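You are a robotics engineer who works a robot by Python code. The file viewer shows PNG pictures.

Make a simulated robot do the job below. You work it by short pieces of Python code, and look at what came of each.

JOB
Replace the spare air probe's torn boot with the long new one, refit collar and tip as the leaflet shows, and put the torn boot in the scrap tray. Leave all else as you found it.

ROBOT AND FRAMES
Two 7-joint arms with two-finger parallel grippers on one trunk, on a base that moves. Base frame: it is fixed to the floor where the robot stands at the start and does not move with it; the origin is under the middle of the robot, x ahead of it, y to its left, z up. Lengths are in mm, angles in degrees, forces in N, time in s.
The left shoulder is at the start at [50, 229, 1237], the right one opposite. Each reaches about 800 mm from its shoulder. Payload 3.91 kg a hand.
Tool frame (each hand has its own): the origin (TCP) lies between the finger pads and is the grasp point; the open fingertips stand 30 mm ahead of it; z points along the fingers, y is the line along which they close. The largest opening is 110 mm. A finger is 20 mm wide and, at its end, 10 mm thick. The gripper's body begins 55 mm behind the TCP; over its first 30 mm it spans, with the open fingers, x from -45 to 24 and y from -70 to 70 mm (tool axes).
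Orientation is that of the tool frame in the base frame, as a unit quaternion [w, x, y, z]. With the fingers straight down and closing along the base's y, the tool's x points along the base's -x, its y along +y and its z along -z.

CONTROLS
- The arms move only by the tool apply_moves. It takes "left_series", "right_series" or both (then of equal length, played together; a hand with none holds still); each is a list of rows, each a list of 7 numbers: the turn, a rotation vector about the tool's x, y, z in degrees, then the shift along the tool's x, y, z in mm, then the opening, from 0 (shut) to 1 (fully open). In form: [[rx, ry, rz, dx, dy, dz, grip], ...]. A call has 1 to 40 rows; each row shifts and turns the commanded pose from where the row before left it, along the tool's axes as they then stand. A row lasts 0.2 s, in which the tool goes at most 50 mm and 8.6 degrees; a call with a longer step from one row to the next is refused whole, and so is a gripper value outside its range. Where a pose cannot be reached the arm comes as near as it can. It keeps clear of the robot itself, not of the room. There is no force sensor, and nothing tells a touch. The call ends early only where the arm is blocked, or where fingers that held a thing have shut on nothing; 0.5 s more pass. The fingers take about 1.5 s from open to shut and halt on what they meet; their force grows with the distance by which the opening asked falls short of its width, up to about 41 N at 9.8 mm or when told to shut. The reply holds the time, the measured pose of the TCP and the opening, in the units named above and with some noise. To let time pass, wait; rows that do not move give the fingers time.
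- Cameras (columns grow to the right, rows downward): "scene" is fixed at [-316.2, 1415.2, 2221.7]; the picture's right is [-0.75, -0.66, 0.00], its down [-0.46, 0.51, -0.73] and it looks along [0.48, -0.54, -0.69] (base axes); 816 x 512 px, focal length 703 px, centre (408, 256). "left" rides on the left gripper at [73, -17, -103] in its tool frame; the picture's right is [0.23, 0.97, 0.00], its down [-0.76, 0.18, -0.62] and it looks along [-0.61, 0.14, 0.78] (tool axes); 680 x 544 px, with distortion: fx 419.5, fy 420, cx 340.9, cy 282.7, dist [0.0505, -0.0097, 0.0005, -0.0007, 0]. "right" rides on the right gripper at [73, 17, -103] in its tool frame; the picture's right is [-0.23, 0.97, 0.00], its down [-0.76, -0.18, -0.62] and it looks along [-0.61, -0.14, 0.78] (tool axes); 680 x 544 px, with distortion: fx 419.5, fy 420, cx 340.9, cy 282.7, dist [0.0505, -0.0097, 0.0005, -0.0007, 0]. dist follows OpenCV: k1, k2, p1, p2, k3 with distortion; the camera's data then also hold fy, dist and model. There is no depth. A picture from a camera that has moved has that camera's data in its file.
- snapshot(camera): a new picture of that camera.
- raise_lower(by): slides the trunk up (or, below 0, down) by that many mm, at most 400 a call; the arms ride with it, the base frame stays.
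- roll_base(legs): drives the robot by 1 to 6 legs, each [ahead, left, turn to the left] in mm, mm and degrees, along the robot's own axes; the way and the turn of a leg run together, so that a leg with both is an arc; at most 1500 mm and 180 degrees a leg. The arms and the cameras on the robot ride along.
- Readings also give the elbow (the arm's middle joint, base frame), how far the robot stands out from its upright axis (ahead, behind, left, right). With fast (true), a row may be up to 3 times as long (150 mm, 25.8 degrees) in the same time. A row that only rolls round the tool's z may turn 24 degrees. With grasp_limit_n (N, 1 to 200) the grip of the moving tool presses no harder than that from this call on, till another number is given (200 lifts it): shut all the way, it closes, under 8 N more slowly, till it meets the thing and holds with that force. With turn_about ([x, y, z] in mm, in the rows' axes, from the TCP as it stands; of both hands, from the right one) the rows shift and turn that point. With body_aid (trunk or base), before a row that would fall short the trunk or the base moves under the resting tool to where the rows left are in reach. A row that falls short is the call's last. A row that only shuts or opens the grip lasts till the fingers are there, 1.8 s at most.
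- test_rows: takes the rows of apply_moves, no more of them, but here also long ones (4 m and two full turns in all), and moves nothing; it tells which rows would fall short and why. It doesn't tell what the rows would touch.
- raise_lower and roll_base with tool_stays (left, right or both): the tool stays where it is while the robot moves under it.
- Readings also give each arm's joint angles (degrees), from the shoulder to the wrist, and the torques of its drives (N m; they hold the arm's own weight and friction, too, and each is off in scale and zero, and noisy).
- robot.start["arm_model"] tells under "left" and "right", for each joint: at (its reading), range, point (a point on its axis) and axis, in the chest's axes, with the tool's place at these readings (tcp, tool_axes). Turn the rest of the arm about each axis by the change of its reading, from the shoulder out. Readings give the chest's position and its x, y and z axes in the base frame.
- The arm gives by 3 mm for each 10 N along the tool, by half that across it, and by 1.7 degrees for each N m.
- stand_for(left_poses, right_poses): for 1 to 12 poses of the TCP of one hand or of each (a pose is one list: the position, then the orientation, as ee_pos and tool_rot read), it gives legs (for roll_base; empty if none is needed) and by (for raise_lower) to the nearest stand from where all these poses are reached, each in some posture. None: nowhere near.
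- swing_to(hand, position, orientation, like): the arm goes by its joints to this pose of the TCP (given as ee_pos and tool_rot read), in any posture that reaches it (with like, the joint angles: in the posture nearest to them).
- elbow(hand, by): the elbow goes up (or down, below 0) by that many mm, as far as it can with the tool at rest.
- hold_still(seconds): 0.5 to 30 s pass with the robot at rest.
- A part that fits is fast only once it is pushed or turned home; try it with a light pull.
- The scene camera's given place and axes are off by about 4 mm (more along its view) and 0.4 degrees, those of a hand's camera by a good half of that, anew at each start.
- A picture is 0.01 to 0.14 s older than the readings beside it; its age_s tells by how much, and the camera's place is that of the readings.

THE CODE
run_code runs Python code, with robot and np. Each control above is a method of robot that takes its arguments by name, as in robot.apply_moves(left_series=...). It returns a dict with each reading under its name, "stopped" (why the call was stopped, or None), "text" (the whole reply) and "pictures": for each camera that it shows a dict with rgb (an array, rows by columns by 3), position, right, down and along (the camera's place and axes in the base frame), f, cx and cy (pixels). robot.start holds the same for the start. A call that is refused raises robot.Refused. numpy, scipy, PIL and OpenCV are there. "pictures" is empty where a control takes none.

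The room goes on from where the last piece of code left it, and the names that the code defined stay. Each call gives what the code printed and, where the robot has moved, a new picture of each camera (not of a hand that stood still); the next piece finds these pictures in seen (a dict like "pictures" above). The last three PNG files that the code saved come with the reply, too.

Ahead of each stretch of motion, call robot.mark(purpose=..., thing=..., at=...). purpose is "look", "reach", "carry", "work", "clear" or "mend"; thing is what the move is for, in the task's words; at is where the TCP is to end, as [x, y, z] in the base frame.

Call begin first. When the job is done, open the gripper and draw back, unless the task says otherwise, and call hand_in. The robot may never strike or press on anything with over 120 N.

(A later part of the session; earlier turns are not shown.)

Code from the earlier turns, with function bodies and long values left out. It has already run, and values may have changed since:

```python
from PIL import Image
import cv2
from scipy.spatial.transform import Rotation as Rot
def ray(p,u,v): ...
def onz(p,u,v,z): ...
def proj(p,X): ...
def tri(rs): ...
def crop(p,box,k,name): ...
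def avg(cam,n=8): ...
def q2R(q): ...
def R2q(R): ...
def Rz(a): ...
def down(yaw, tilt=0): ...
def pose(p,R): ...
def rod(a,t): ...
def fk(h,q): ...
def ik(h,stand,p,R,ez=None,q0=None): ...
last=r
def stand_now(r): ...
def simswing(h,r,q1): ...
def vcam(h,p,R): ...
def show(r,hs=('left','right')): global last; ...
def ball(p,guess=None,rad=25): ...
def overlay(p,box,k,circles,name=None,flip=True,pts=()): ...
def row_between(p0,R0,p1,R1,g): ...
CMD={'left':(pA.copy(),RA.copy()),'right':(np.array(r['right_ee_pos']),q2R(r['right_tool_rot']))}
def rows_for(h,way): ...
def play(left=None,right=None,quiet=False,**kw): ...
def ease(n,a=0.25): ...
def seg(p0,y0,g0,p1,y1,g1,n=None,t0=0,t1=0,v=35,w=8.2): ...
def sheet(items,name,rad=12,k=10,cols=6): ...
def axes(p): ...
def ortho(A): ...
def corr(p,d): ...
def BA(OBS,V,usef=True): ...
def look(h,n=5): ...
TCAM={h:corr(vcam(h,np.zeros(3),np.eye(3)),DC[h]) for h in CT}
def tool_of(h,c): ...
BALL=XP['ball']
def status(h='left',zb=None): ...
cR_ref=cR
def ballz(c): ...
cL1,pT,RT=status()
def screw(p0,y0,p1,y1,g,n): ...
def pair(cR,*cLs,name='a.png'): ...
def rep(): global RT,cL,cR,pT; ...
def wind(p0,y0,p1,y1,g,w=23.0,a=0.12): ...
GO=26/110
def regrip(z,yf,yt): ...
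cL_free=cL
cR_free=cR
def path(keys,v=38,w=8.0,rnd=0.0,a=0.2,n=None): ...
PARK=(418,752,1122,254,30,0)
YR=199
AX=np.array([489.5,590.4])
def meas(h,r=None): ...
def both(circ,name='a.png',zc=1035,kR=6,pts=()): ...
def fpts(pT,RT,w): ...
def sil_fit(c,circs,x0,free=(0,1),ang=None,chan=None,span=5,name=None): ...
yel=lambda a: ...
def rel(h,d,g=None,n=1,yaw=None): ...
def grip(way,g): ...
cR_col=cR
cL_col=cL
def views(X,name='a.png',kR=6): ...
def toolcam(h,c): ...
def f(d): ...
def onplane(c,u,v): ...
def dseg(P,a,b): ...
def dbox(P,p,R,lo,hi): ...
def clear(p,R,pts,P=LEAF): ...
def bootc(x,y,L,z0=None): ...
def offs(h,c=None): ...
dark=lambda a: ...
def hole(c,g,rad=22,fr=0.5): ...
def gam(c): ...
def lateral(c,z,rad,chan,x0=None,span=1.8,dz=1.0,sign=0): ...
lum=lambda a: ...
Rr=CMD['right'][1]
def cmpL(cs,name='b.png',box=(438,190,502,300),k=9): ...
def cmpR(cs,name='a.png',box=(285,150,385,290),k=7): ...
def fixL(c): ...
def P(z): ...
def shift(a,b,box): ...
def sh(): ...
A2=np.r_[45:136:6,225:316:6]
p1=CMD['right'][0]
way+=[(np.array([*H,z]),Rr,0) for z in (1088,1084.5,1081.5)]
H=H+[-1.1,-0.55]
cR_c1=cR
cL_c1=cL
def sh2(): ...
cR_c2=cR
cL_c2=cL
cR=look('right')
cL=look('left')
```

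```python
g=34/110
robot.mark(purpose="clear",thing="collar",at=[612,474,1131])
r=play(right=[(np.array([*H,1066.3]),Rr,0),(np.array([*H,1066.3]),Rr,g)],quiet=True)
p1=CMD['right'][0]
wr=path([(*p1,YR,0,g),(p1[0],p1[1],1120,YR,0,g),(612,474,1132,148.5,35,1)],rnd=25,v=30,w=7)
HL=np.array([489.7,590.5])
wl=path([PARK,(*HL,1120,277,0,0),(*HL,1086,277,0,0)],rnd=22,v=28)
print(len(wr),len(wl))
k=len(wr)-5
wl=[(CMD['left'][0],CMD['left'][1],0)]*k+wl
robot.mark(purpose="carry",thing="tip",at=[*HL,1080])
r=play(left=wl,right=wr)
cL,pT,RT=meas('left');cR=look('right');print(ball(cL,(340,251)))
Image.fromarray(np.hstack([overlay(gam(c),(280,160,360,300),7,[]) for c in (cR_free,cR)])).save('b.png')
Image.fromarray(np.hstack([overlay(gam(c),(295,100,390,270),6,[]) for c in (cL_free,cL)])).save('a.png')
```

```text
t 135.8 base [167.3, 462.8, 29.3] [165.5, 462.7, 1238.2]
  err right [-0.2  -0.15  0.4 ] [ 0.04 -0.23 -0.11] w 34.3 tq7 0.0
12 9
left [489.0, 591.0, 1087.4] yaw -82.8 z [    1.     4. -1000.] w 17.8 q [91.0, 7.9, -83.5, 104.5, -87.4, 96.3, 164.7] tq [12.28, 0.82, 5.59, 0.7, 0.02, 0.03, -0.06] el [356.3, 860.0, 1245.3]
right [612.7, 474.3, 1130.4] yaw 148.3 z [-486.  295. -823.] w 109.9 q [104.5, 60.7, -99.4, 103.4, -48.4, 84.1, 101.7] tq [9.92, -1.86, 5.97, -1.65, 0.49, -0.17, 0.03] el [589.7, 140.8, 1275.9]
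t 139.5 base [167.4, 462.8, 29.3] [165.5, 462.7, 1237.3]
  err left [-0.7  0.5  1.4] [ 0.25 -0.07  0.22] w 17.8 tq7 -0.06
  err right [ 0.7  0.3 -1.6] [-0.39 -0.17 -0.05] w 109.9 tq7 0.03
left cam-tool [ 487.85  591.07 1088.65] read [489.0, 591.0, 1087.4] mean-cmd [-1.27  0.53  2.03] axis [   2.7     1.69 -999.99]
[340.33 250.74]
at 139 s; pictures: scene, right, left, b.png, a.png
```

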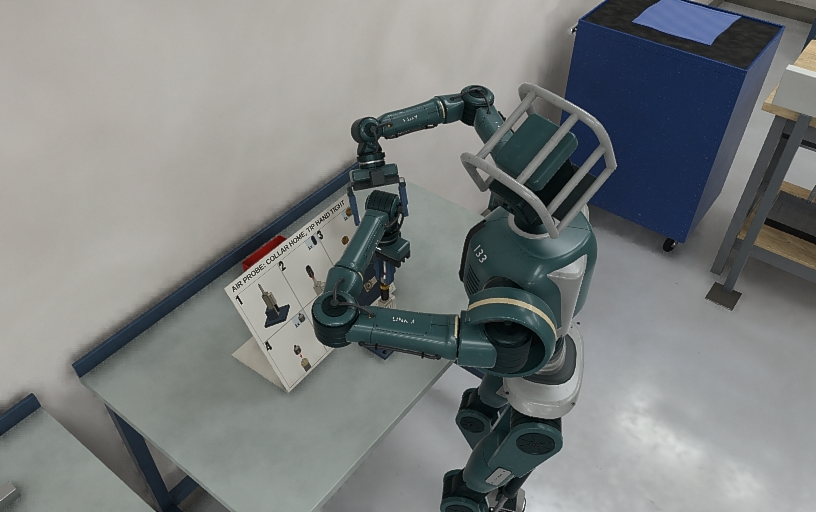

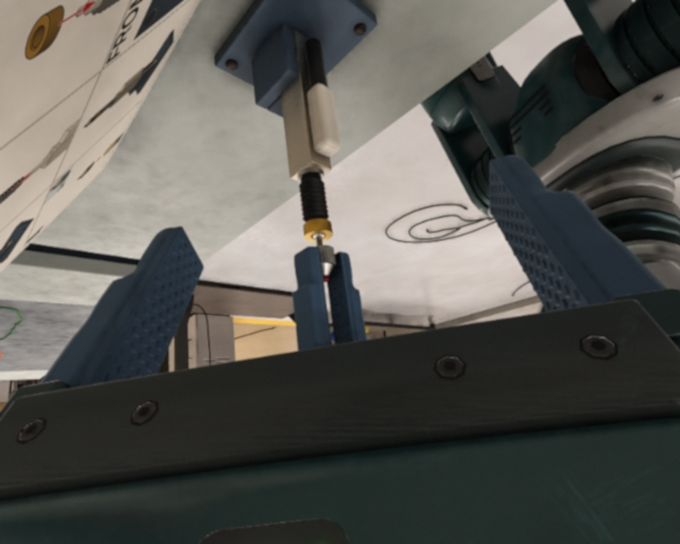

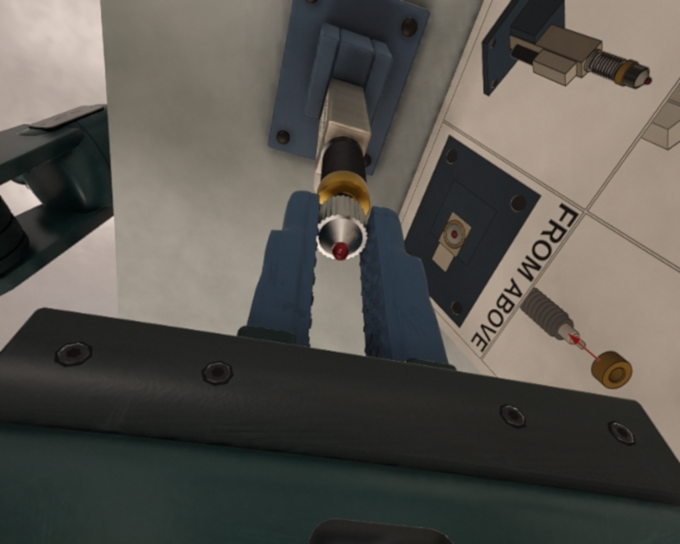

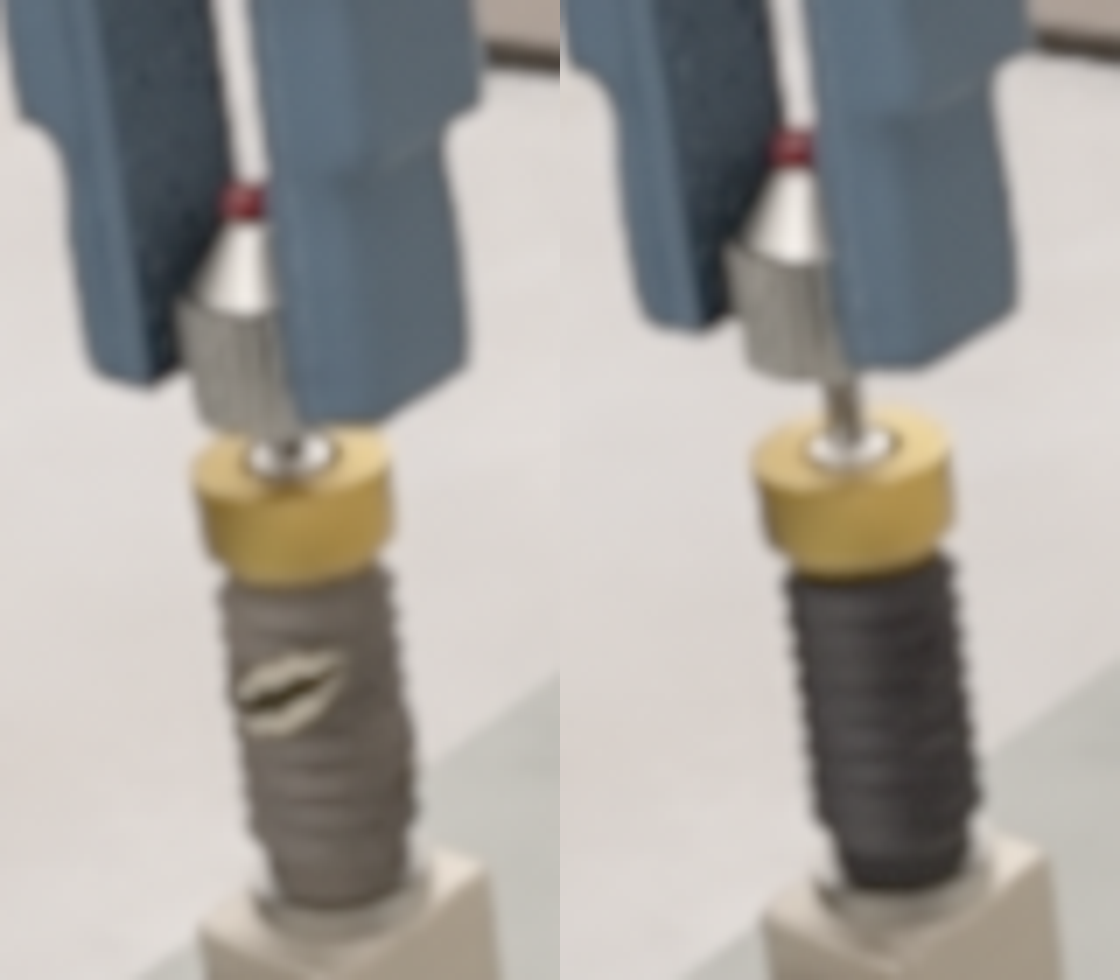

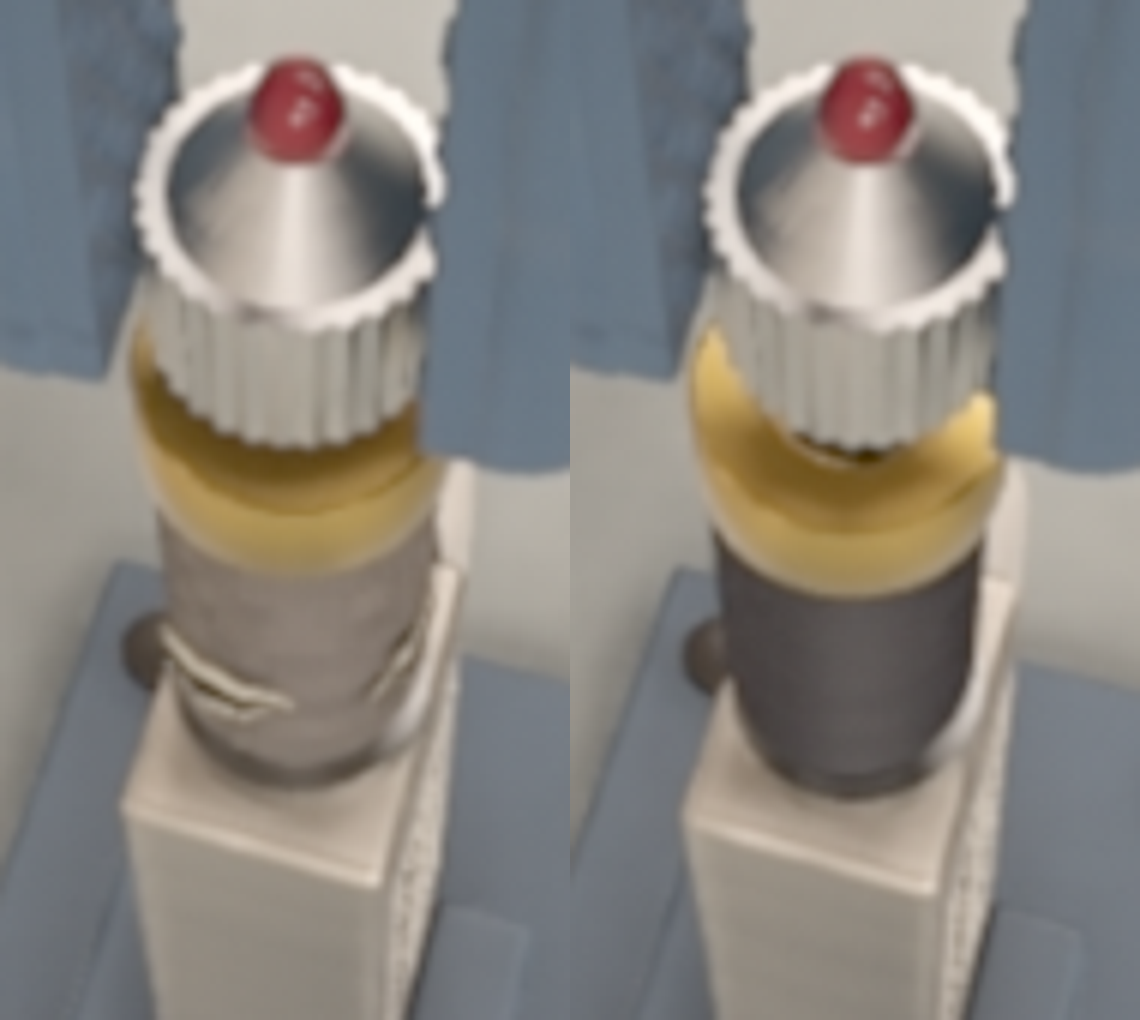

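```python
def shift0(a,b,box,init=(0,0),chan=lum):
    A=np.float32(chan(a['rgb'])[box[1]:box[3],box[0]:box[2]]);B=np.float32(chan(b['rgb']))
    W=np.float32([[1,0,box[0]+init[0]],[0,1,box[1]+init[1]]]);cc,W=cv2.findTransformECC(A,B,W,cv2.MOTION_TRANSLATION,(3,200,1e-6),None,3);return W[:,2]-box[:2]
def jac(c,X): X=np.array(X,float);return np.stack([proj(c,X+e)-proj(c,X-e) for e in np.eye(3)*0.5],1)
def tipoff(cL,cR,dz0):
    sp=shift0(cR_free,cR,(300,214,336,230),(0,1),chan=yel)
    J=jac(cR,[*AX,1065]);shd=shift0(cR_free,cR,(290,243,356,285),sp+J[:,2]*dz0)
    dz=np.linalg.lstsq(np.c_[J[:,2],J[:,:2]@np.array([0.667,0.745])],shd-sp,rcond=None)[0];print('right view: probe',sp,'hand',shd,'dz, lateral(0.667,0.745)',dz)
    out=[]
    for c,z in ((cL_free,39.1),(cL,39.1+dz[0])):
        out.append(sil_fit(toolcam('left',c),[(z,10.5),(z+9.6,10.5)],(0.7,0),chan=yel,ang=np.arange(215,362,5)));print(out[-1])
    dt=-(out[1][0]-out[0][0]);dw=down(277)[:2,:2]@dt;print('hand moved (tool)',dt,'world',dw,'check lateral',dw@[0.667,0.745])
    return dw,dz
print('tip in tool',onz(TCAM['left'],*ball(cL,(340,251)),10.3))
dw,dz=tipoff(cL,cR,5)
```

```text
tip in tool [ 1.02 -0.17 10.3 ]
right view: probe [-0.04  1.77] hand [1.53 7.63] dz, lateral(0.667,0.745) [ 4.68 -0.6 ]
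(array([ 0.63, -0.13]), np.float64(0.0), np.float64(-0.39443002883170053), np.float64(0.183350332756536))
(array([0.23, 0.95]), np.float64(0.0), np.float64(-0.3826384996773846), np.float64(0.1906726216542604))
hand moved (tool) [ 0.39 -1.08] world [-1.12  0.26] check lateral -0.549682015331186
at 139 s; pictures: none, as the robot has not moved
```

```python
r=play(left=rel('left',(1.15,-0.3,-2.5),0,2));cL,pT,RT=meas('left');cR=look('right')
dw,dz=tipoff(cL,cR,2.2)
```

```text
left [490.1, 590.5, 1086.3] yaw -82.9 z [   -0.     3. -1000.] w 17.8 q [90.8, 7.7, -83.7, 104.0, -87.7, 96.1, 164.4] tq [12.53, -0.16, 5.68, 0.38, 0.01, 0.06, -0.05] el [359.3, 855.0, 1242.0]
t 140.2 base [167.4, 462.8, 29.3] [165.5, 462.7, 1237.3]
  err left [-0.75  0.3   2.8 ] [0.16 0.01 0.06] w 17.8 tq7 -0.05
left cam-tool [ 489.41  590.41 1085.13] read [490.1, 590.5, 1086.3] mean-cmd [-1.1   0.26  2.22] axis [    0.22     2.48 -1000.  ]
right view: probe [-0.07  1.98] hand [-0.18  4.59] dz, lateral(0.667,0.745) [2.   0.32]
(array([ 0.63, -0.13]), np.float64(0.0), np.float64(-0.39443002883170053), np.float64(0.183350332756536))
(array([ 1.38, -0.93]), np.float64(0.0), np.float64(-0.4156494349753056), np.float64(0.12001349900824948))
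hand moved (tool) [-0.75  0.8 ] world [ 0.88 -0.64] check lateral 0.10955958729318656
at 140 s; pictures: scene
```

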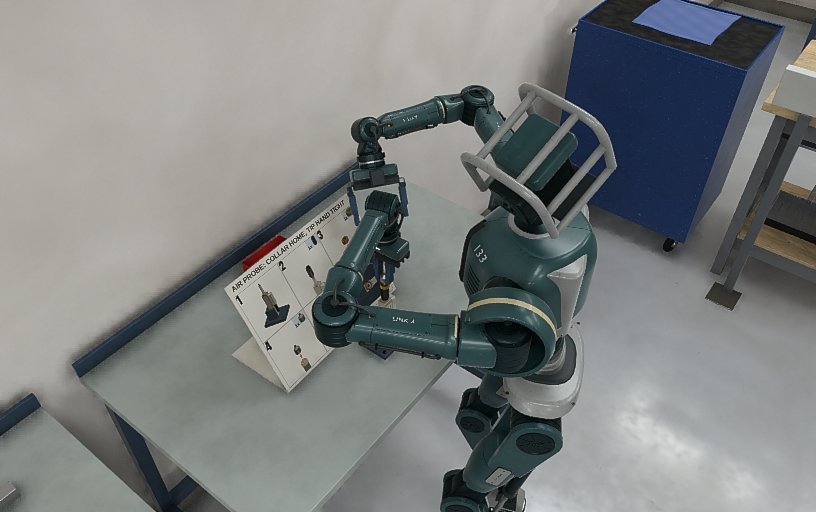

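```python
HL=np.array([490.1,590.6])
robot.mark(purpose="work",thing="tip",at=[*HL,1079])
r=play(left=[(np.array([*HL,z]),down(277),0) for z in (1083,1081.5,1080,1078.5,1077,1075.8)]);cL,pT,RT=meas('left');cR=look('right')
print(ball(cL,(340,251)))
def pics(refR=None,refL=None):
    Image.fromarray(np.hstack([overlay(gam(c),(285,195,355,295),8,[]) for c in (refR or cR_free,cR)])).save('b.png')
    Image.fromarray(np.hstack([overlay(gam(c),(295,140,390,275),6,[]) for c in (refL or cL_free,cL)])).save('a.png')
pics()
try: dw,dz=tipoff(cL,cR,-3)
except Exception as ex: print(ex)
```

```text
left [490.0, 590.2, 1081.2] yaw -82.9 z [   -0.     3. -1000.] w 17.8 q [90.3, 7.8, -84.2, 104.2, -88.3, 95.6, 164.4] tq [11.37, -0.4, 4.13, 0.33, 0.03, 0.09, -0.05] el [357.9, 857.5, 1240.2]
t 141.7 base [167.4, 462.8, 29.3] [165.2, 462.7, 1237.4]
  err left [-0.1 -0.4  5.4] [0.16 0.01 0.06] w 17.8 tq7 -0.05
left cam-tool [ 489.99  590.41 1081.17] read [490.0, 590.2, 1081.2] mean-cmd [-0.11 -0.3   5.38] axis [    0.85     0.8  -1000.  ]
[340.36 250.55]
right view: probe [-0.61  0.37] hand [-1.25 -2.52] dz, lateral(0.667,0.745) [-2.31  0.21]
(array([ 0.63, -0.13]), np.float64(0.0), np.float64(-0.39443002883170053), np.float64(0.183350332756536))
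(array([ 0.62, -0.14]), np.float64(0.0), np.float64(-0.3430785250010942), np.float64(0.19889447057259502))
hand moved (tool) [0.01 0.01] world [0.01 0.02] check lateral 0.018265877967293054
at 142 s; pictures: scene, left, b.png, a.png
```

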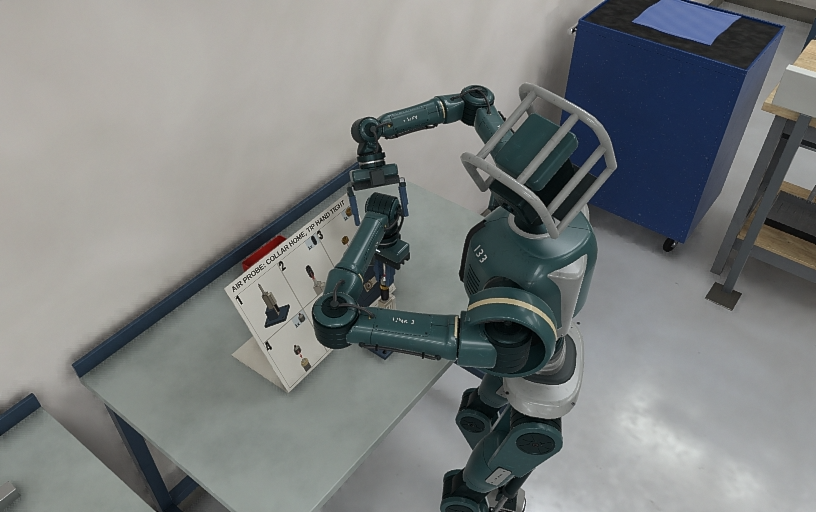

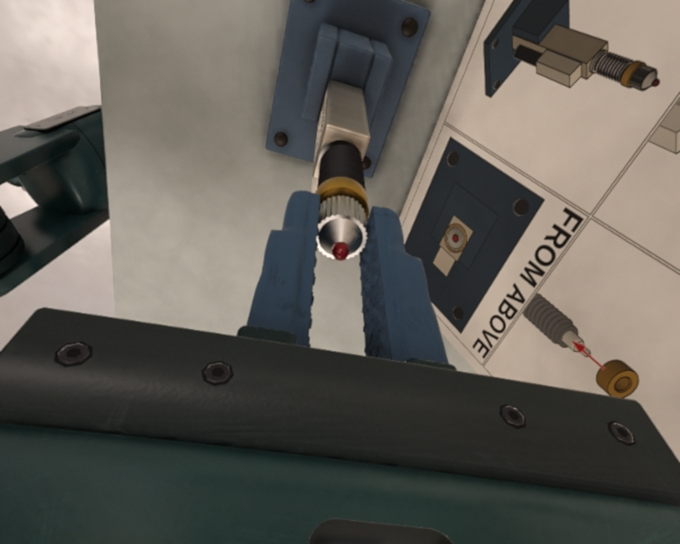

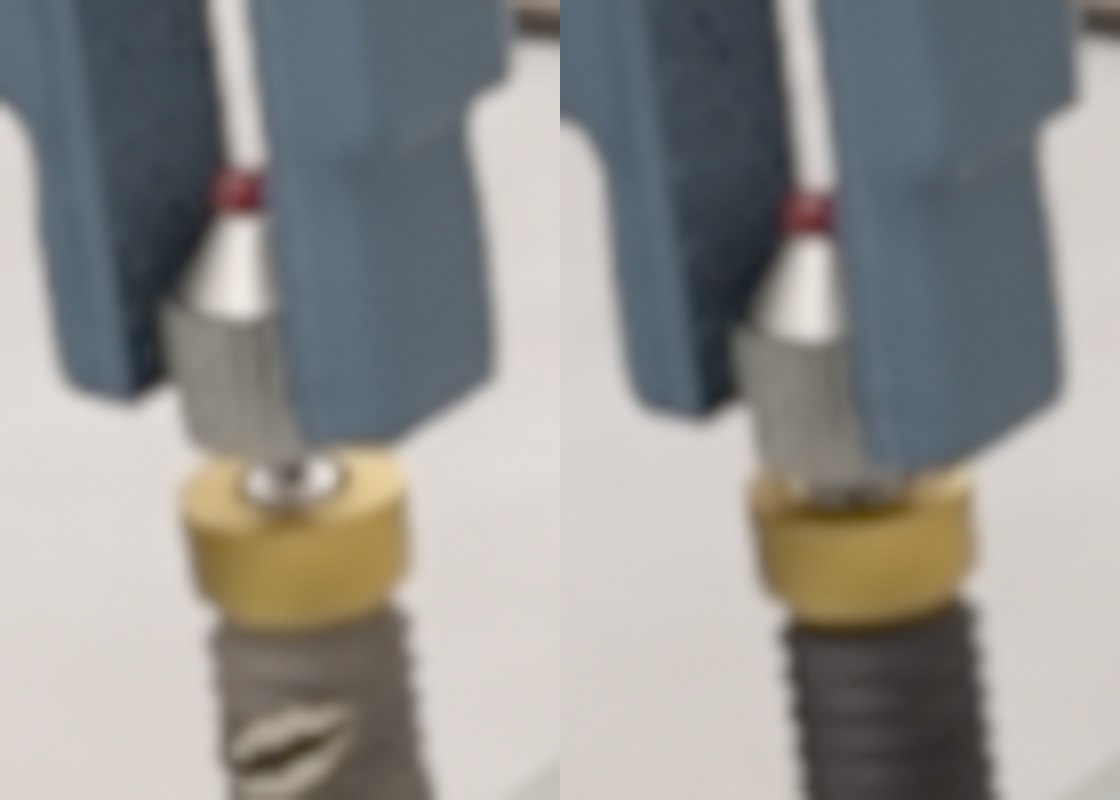

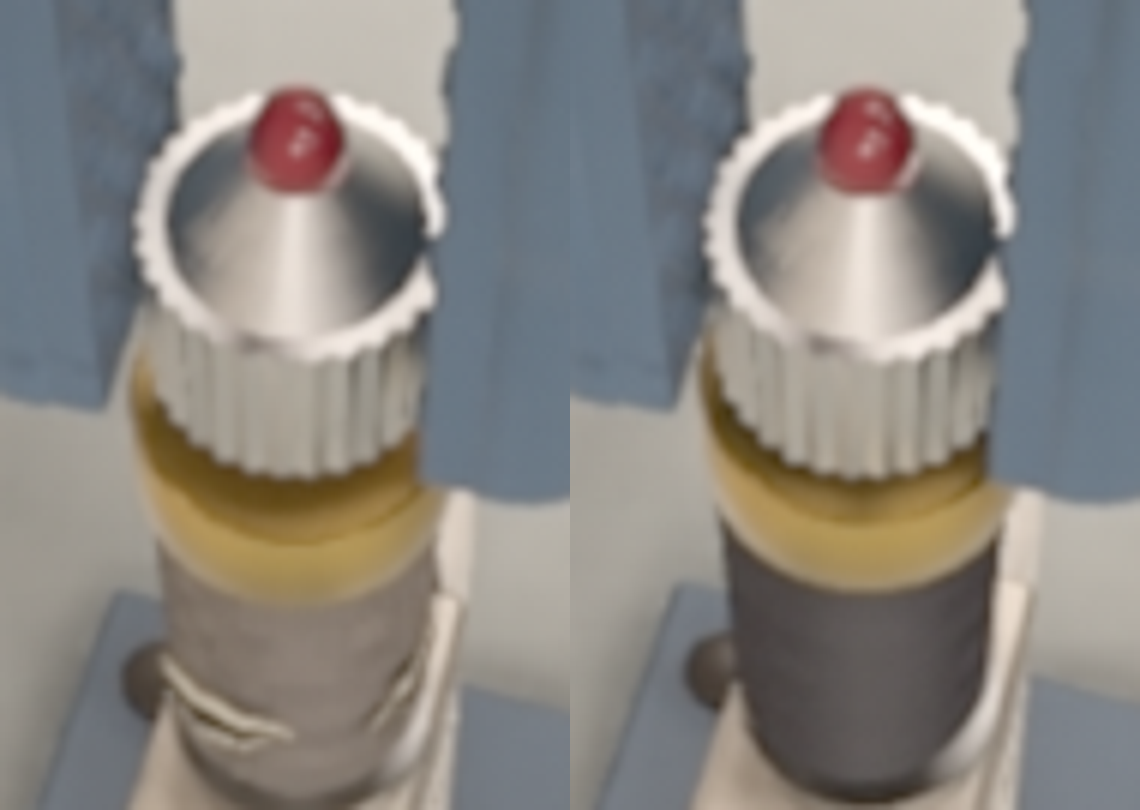

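```python
b_ref=ball(cR_ref,(322,263))
def gap(c):
    sp=shift0(cR_ref,c,(300,212,336,226),(0,1),chan=yel);b=ball(c,(322,266),18)
    J=jac(c,BALL);return np.linalg.lstsq(np.c_[J[:,2],J[:,:2]@np.array([0.667,0.745])],b-b_ref-sp,rcond=None)[0]
p=CMD['left'][0].copy()
r=play(left=wind(p,277,p+[-0.2,0,-0.5],-48,0,w=18));cL,pT,RT=meas('left');cR=look('right')
print('gap',gap(cR),ball(cL,(340,251)));pics(cR_ref,cL1);turned=325
```

```text
left [489.8, 589.8, 1080.0] yaw -48.1 z [    0.     0. -1000.] w 17.8 q [89.0, 7.7, -83.1, 104.2, -89.2, 96.8, -160.8] tq [11.88, -0.36, 4.68, 0.69, 0.05, 0.1, -0.08] el [357.5, 860.3, 1233.6]
t 146.1 base [167.4, 462.8, 29.3] [165.3, 462.6, 1237.3]
  err left [-0.1 -0.8  4.7] [ 0.    0.   -0.05] w 17.8 tq7 -0.08
left cam-tool [ 490.29  590.29 1080.56] read [489.8, 589.8, 1080.0] mean-cmd [ 0.15 -0.55  4.98] axis [   -0.57     0.07 -1000.  ]
gap [2.26 0.34] [340.3 250.5]
at 146 s; pictures: scene, left, b.png, a.png
```

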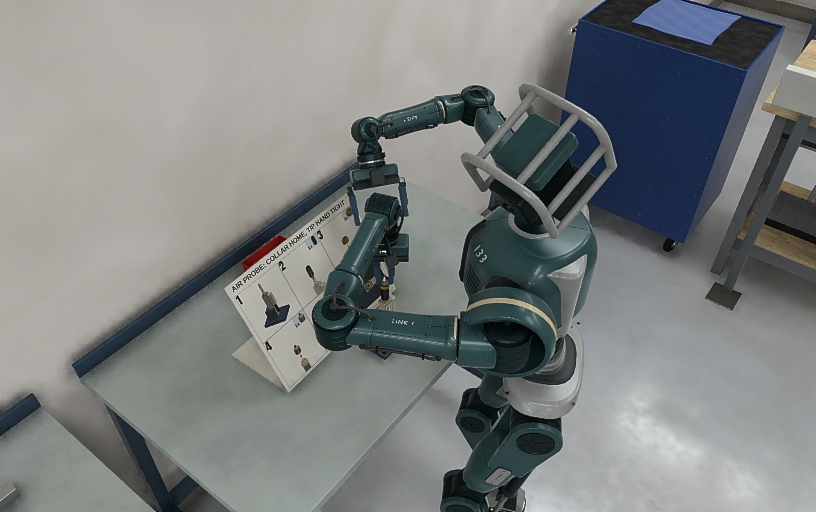

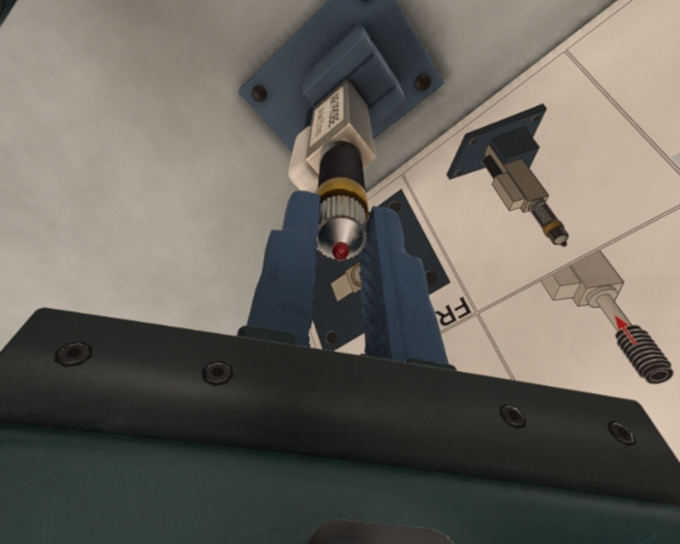

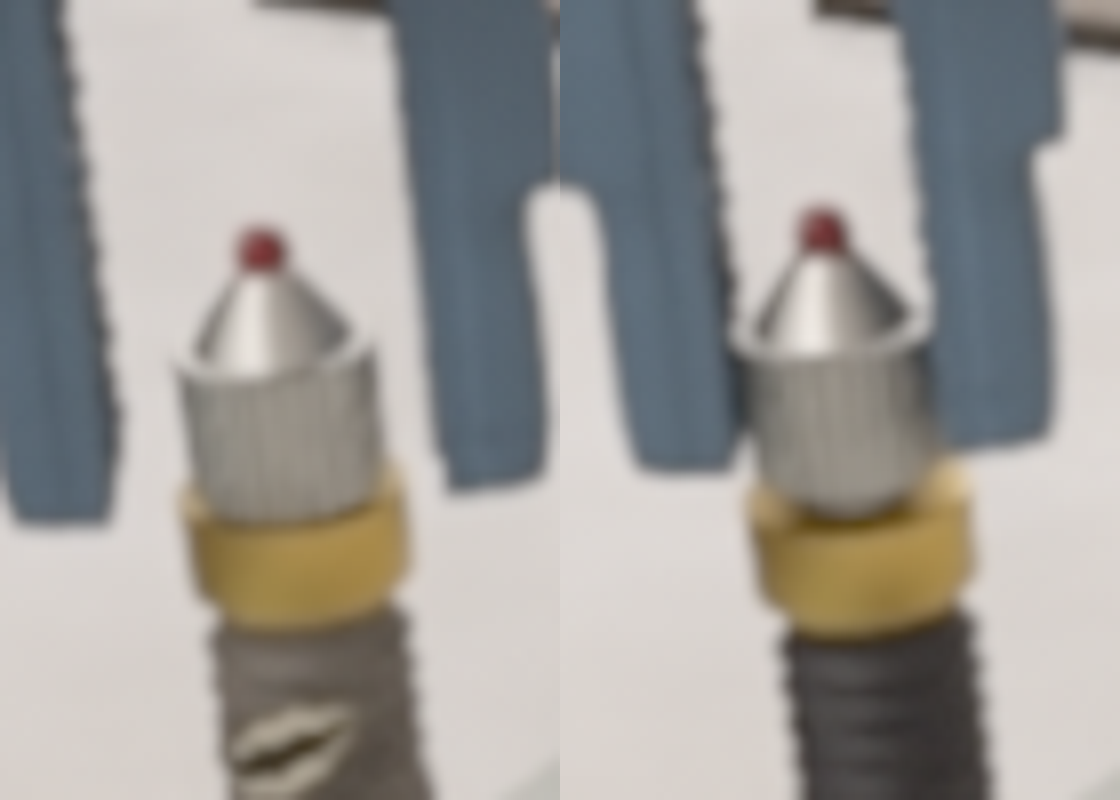

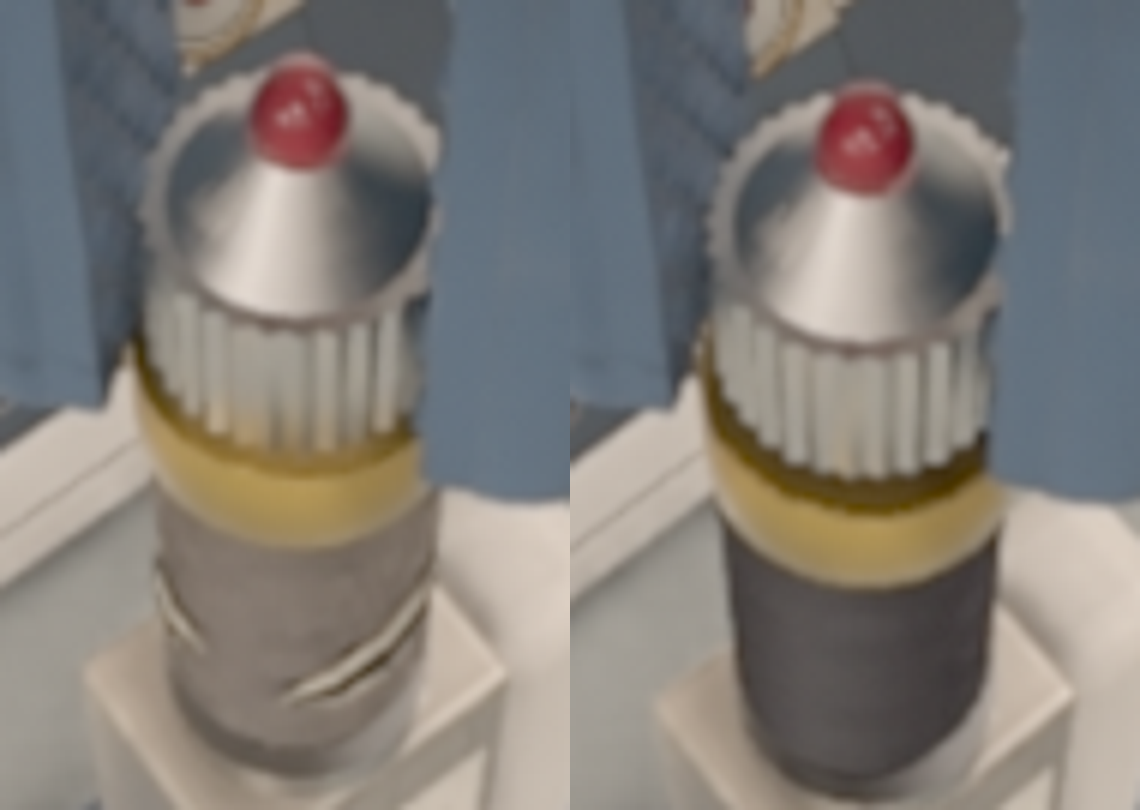

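```python
HL=np.array([489.8,590.6]);zg=1075.3
def regrip2(z):
    p=np.array([*HL,z]);return [(p,down(-48),GO)]+wind(p,-48,p,277,GO)+[(p,down(277),GO),(p,down(277),0)]
for k in range(2):
    robot.mark(purpose="work",thing="tip",at=[*HL,zg+2])
    pc=CMD['left'][0]
    r=play(left=[(pc,down(-48),GO)]+regrip2(zg)[1:],quiet=True)
    p=np.array([*HL,zg]);zg-=0.7
    r=play(left=wind(p,277,[*HL,zg],-48,0,w=20));cL,pT,RT=meas('left');cR=look('right');turned+=325
    gp=gap(cR);print('== turned',turned,'gap',gp,ball(cL,(340,251)))
    if gp[0]<0.9 or abs(r['left_joint torques'][6])>0.2: break
pics(cR_ref,cL1)
```

```text
t 150.7 base [167.3, 462.8, 29.3] [165.3, 462.7, 1237.5]
  err left [0.  0.1 1.8] [-0.08 -0.09  0.29] w 17.8 tq7 -0.05
left [489.5, 590.5, 1077.2] yaw -47.9 z [    2.    -1. -1000.] w 17.7 q [88.9, 7.8, -83.4, 104.4, -89.5, 96.4, -160.5] tq [13.94, 0.09, 6.62, 0.44, -0.06, 0.12, 0.04] el [355.0, 856.7, 1233.5]
t 155.1 base [167.4, 462.8, 29.3] [165.6, 462.7, 1237.5]
  err left [-0.3 -0.1  2.6] [-0.05 -0.1   0.1 ] w 17.7 tq7 0.04
left cam-tool [ 490.62  589.27 1076.57] read [489.5, 590.5, 1077.2] mean-cmd [ 0.26 -0.72  2.28] axis [    1.62    -1.59 -1000.  ]
== turned 650 gap [1.5  0.25] [340.45 253.13]
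t 160.6 base [167.4, 462.8, 29.3] [164.3, 461.8, 1237.1]
  err left [-0.2 -0.5  5.2] [ 0.26 -0.23  0.13] w 17.8 tq7 -0.07
left [491.4, 590.0, 1078.9] yaw -47.9 z [    3.     1. -1000.] w 17.8 q [89.1, 7.7, -83.3, 104.3, -89.4, 96.7, -160.5] tq [12.6, 0.29, 5.67, 0.47, 0.04, 0.09, -0.08] el [357.8, 860.1, 1235.0]
t 164.6 base [167.4, 462.8, 29.3] [164.5, 461.8, 1237.1]
  err left [ 1.6 -0.6  5. ] [ 0.06 -0.15  0.1 ] w 17.8 tq7 -0.08
left cam-tool [ 489.28  590.93 1078.35] read [491.4, 590.0, 1078.9] mean-cmd [ 0.54 -0.14  4.73] axis [    2.24     1.98 -1000.  ]
== turned 975 gap [0.63 0.11] [340.48 248.63]
at 165 s; pictures: scene, b.png, a.png
```

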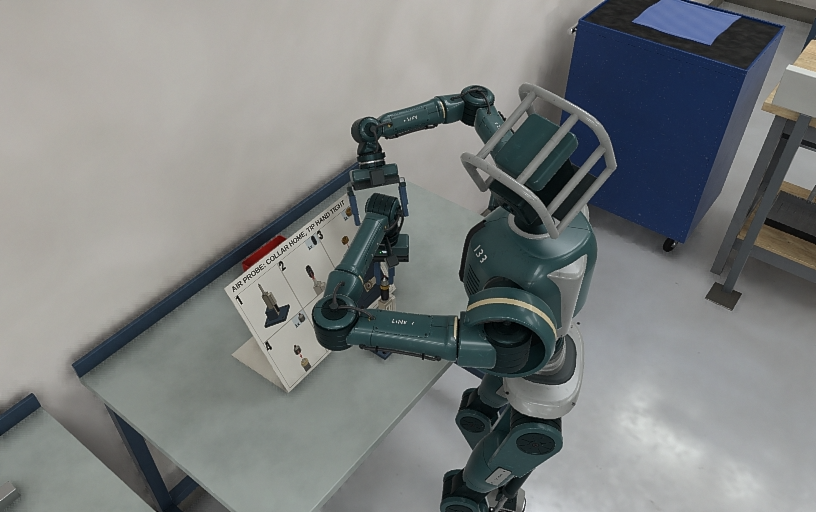

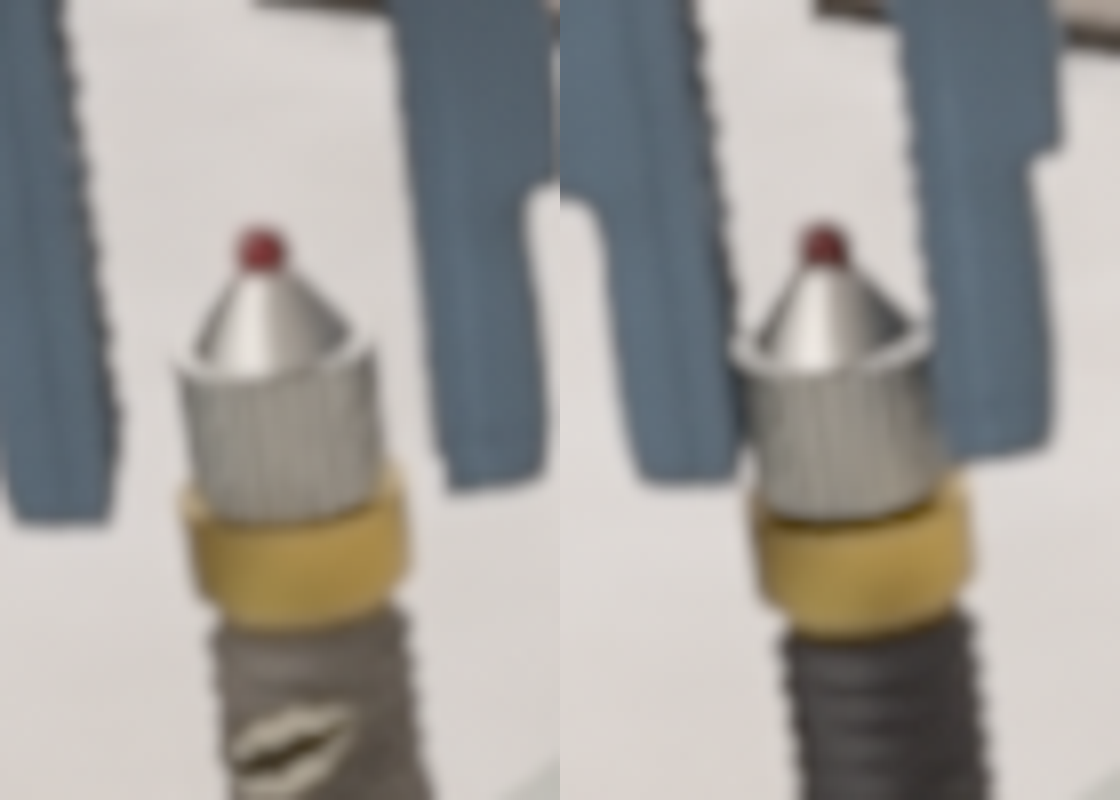

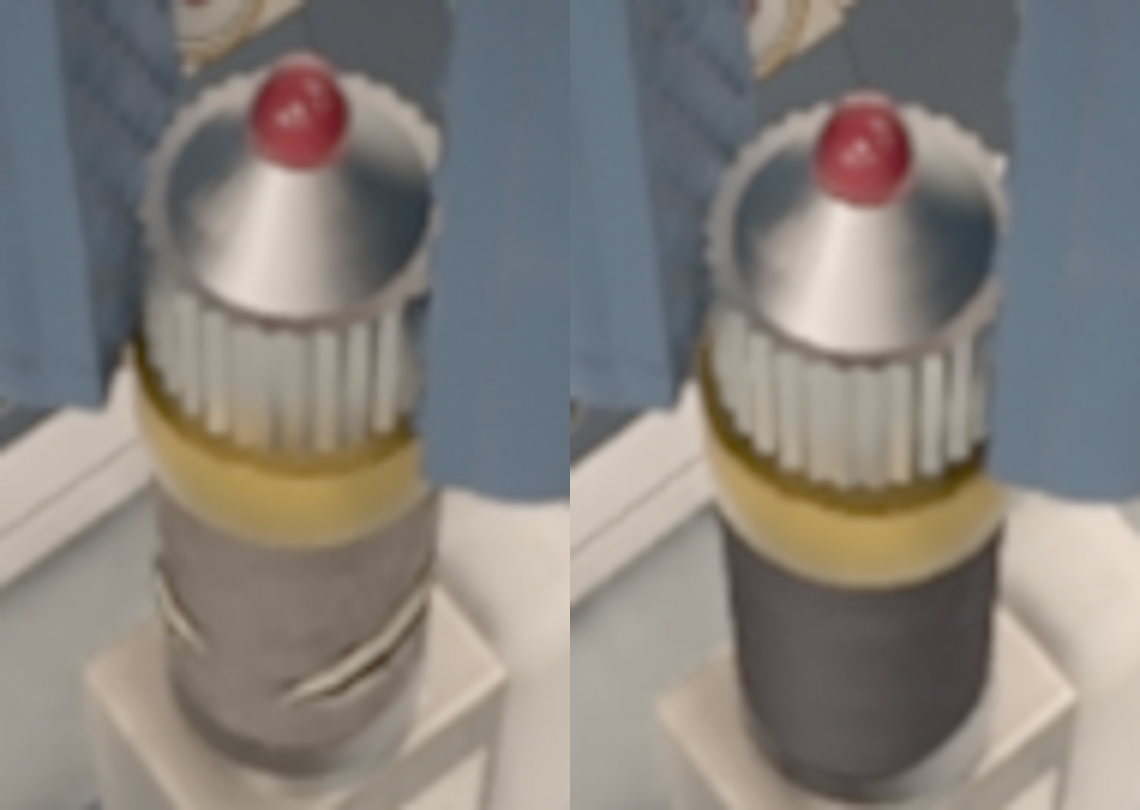

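```python
pc=CMD['left'][0].copy();p=np.array([*HL,pc[2]-1.5])
robot.mark(purpose="work",thing="tip",at=[*HL,1076])
r=play(left=[(pc,down(-48),GO)]+wind(pc,-48,p,277,GO),quiet=True);cL,pT,RT=meas('left')
za=(pT[2]+r['left_ee_pos'][2])/2;print('z',za,ball(cL,(340,251)))
dzc=0 if 1075.6<za<1078 else 1076.6-za
p=p+[0,0,dzc]
r=play(left=([(p,down(277),GO)]*2 if dzc else [])+[(p,down(277),0)]+wind(p,277,p-[0,0,0.45],77,0,w=20),quiet=True);turned+=200
yaw=77
def yawerr(r): return Rot.from_matrix(q2R(r['left_tool_rot'])@CMD['left'][1].T).as_rotvec(degrees=True)[2]
KN=[]
while yaw>-48 and abs(r['left_joint torques'][6])<0.16 and not r['stopped']:
    y1=max(-48,yaw-25);pc=CMD['left'][0]
    r=play(left=[(pc-[0,0,0.03],down((yaw+y1)/2),0),(pc-[0,0,0.06],down(y1),0)],quiet=True);turned+=yaw-y1;yaw=y1
cL,pT,RT=meas('left');cR=look('right');print('yaw',yaw,'turned',turned)
try: print(gap(cR))
except Exception as ex: print('ball hidden')
pics(cR_ref,cL1)
```

```text
t 169.0 base [167.4, 462.8, 29.3] [164.6, 461.9, 1237.1]
  err left [-0.1 -1.1  4. ] [ 0.1  -0.24  0.06] w 26.2 tq7 0.0
left cam-tool [ 491.17  592.18 1076.48] read [489.7, 589.5, 1076.4] mean-cmd [0.63 0.24 4.04] axis [   4.03    0.31 -999.99]
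z 1076.4417338995875 [338.31 252.01]
t 172.1 base [167.4, 462.8, 29.3] [164.4, 462.2, 1237.0]
  err left [0.5  1.1  4.05] [0.2  0.3  0.02] w 17.9 tq7 -0.1
t 172.9 base [167.4, 462.8, 29.3] [164.4, 462.2, 1237.0]
  err left [0.6  1.1  4.11] [0.21 0.1  0.05] w 17.7 tq7 -0.1
t 173.7 base [167.3, 462.8, 29.3] [164.1, 462.0, 1237.0]
  err left [0.7  1.   4.17] [ 0.06  0.25 -0.07] w 17.7 tq7 -0.05
t 174.4 base [167.4, 462.7, 29.3] [164.5, 461.7, 1237.0]
  err left [0.8  0.9  4.13] [0.11 0.12 0.06] w 17.8 tq7 -0.06
t 175.2 base [167.3, 462.8, 29.3] [164.2, 462.0, 1237.0]
  err left [0.8  0.7  4.19] [ 0.07  0.34 -0.32] w 17.9 tq7 -0.08
t 175.9 base [167.4, 462.8, 29.3] [164.3, 461.7, 1237.1]
  err left [0.6  0.6  4.15] [-0.01  0.26  0.1 ] w 17.5 tq7 -0.07
left cam-tool [ 490.37  591.28 1075.99] read [490.4, 591.2, 1075.8] mean-cmd [0.59 0.64 4.25] axis [   -3.09     0.37 -1000.  ]
yaw -48 turned 1300
[-0.04  0.24]
at 176 s; pictures: scene, b.png, a.png
```

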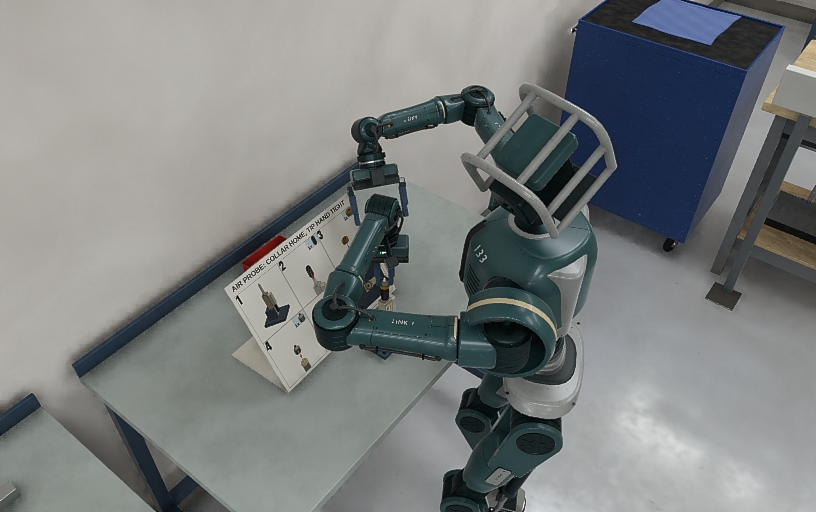

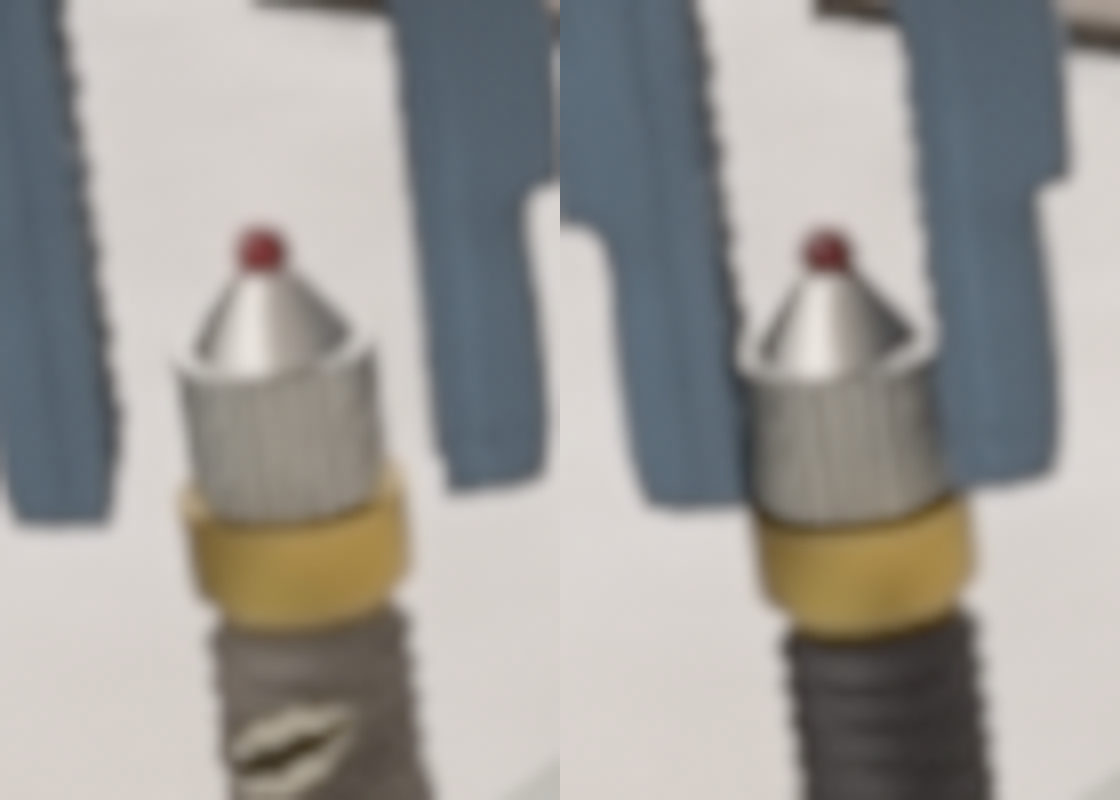

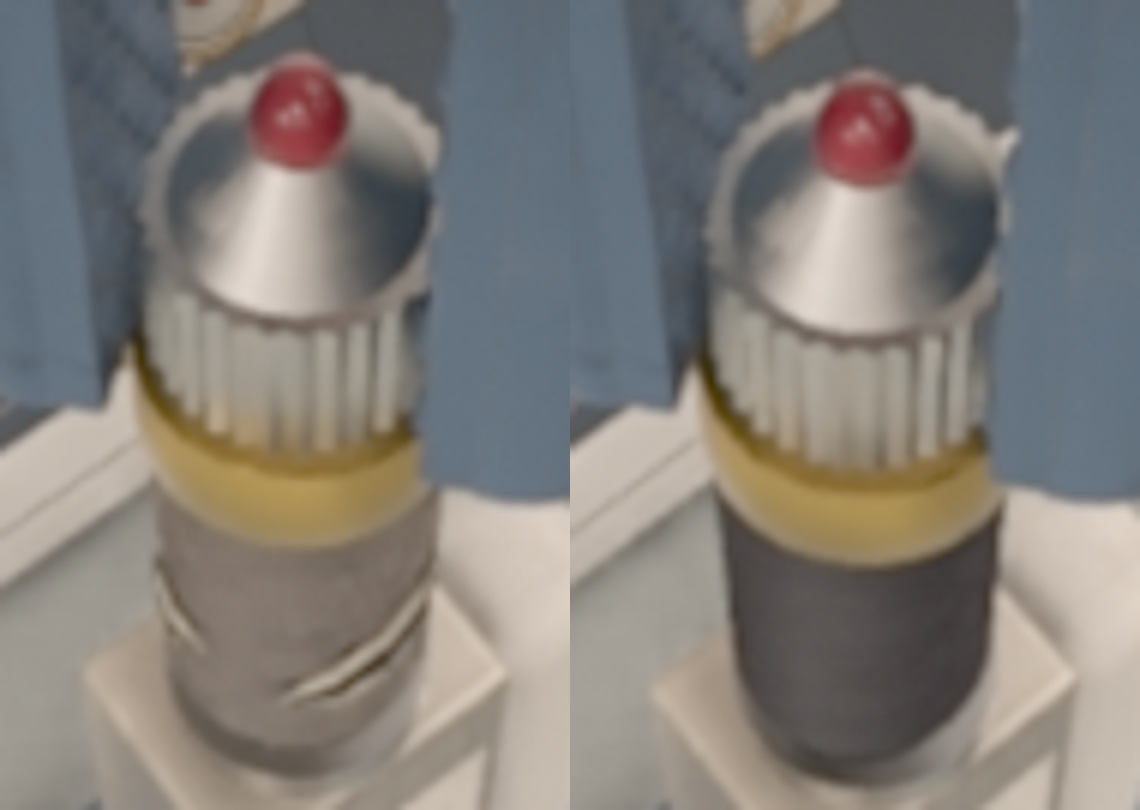

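```python
pc=CMD['left'][0].copy();p=np.array([*HL,pc[2]+0.3])
robot.mark(purpose="work",thing="tip",at=[*HL,1076])
r=play(left=[(pc,down(-48),GO)]+wind(pc,-48,p,250,GO),quiet=True);cL,pT,RT=meas('left')
za=(pT[2]+r['left_ee_pos'][2])/2;print('z',za,ball(cL,(340,251)))
dzc=0 if 1075.4<za<1078 else 1076.5-za
p=p+[0,0,dzc]
r=play(left=([(p,down(250),GO)]*2 if dzc else [])+[(p,down(250),0)],quiet=True)
yaw=250;KN=[(yaw,look('left',3))]
while yaw>-48 and abs(r['left_joint torques'][6])<0.16 and not r['stopped']:
    y1=max(-48,yaw-25);pc=CMD['left'][0]
    r=play(left=[(pc-[0,0,0.03],down((yaw+y1)/2),0),(pc-[0,0,0.05],down(y1),0)],quiet=True);turned+=yaw-y1;yaw=y1;KN.append((yaw,look('left',3)))
cL,pT,RT=meas('left');cR=look('right');print('yaw',yaw,'turned',turned)
try: print(gap(cR))
except Exception as ex: print('ball hidden')
pics(cR_ref,cL1)
```

```text
t 179.9 base [167.4, 462.8, 29.3] [164.5, 461.9, 1237.5]
  err left [ 0.8  -0.2   5.85] [-0.09 -0.07  0.05] w 25.7 tq7 0.01
left cam-tool [ 490.45  590.9  1077.35] read [490.6, 590.4, 1077.8] mean-cmd [0.72 0.05 5.63] axis [    2.28    -0.99 -1000.  ]
z 1077.5764679398496 [337.72 251.27]
t 180.4 base [167.3, 462.8, 29.3] [164.3, 461.9, 1237.5]
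  err left [-0.4   0.4   5.75] [0.03 0.16 0.05] w 17.8 tq7 -0.07
t 181.2 base [167.4, 462.8, 29.3] [164.5, 461.9, 1237.5]
  err left [-0.4  0.4  5.8] [0.11 0.04 0.03] w 17.8 tq7 -0.07
t 181.9 base [167.3, 462.8, 29.3] [164.2, 461.7, 1237.5]
  err left [-0.4   0.5   5.75] [ 0.11  0.02 -0.08] w 17.8 tq7 -0.08
t 182.6 base [167.3, 462.8, 29.3] [164.1, 461.8, 1237.5]
  err left [-0.3  0.5  5.8] [0.13 0.34 0.07] w 17.8 tq7 -0.09
t 183.3 base [167.4, 462.8, 29.3] [164.1, 461.9, 1237.5]
  err left [-0.3   0.5   5.75] [ 0.09  0.33 -0.02] w 17.8 tq7 -0.05
t 184.1 base [167.4, 462.8, 29.3] [164.1, 461.8, 1237.5]
  err left [-0.3  0.5  5.8] [ 0.11  0.2  -0.28] w 17.8 tq7 -0.12
t 184.9 base [167.4, 462.8, 29.3] [164.0, 461.8, 1237.5]
  err left [ 0.6  -1.7   5.25] [-0.1   0.24  0.23] w 17.9 tq7 -0.34
left cam-tool [ 490.56  591.11 1075.62] read [490.4, 588.9, 1076.9] mean-cmd [ 0.68 -0.6   4.61] axis [  -4.93   -1.92 -999.99]
yaw 100 turned 1450
[-0.24 -0.92]
at 185 s; pictures: scene, left, b.png, a.png
```

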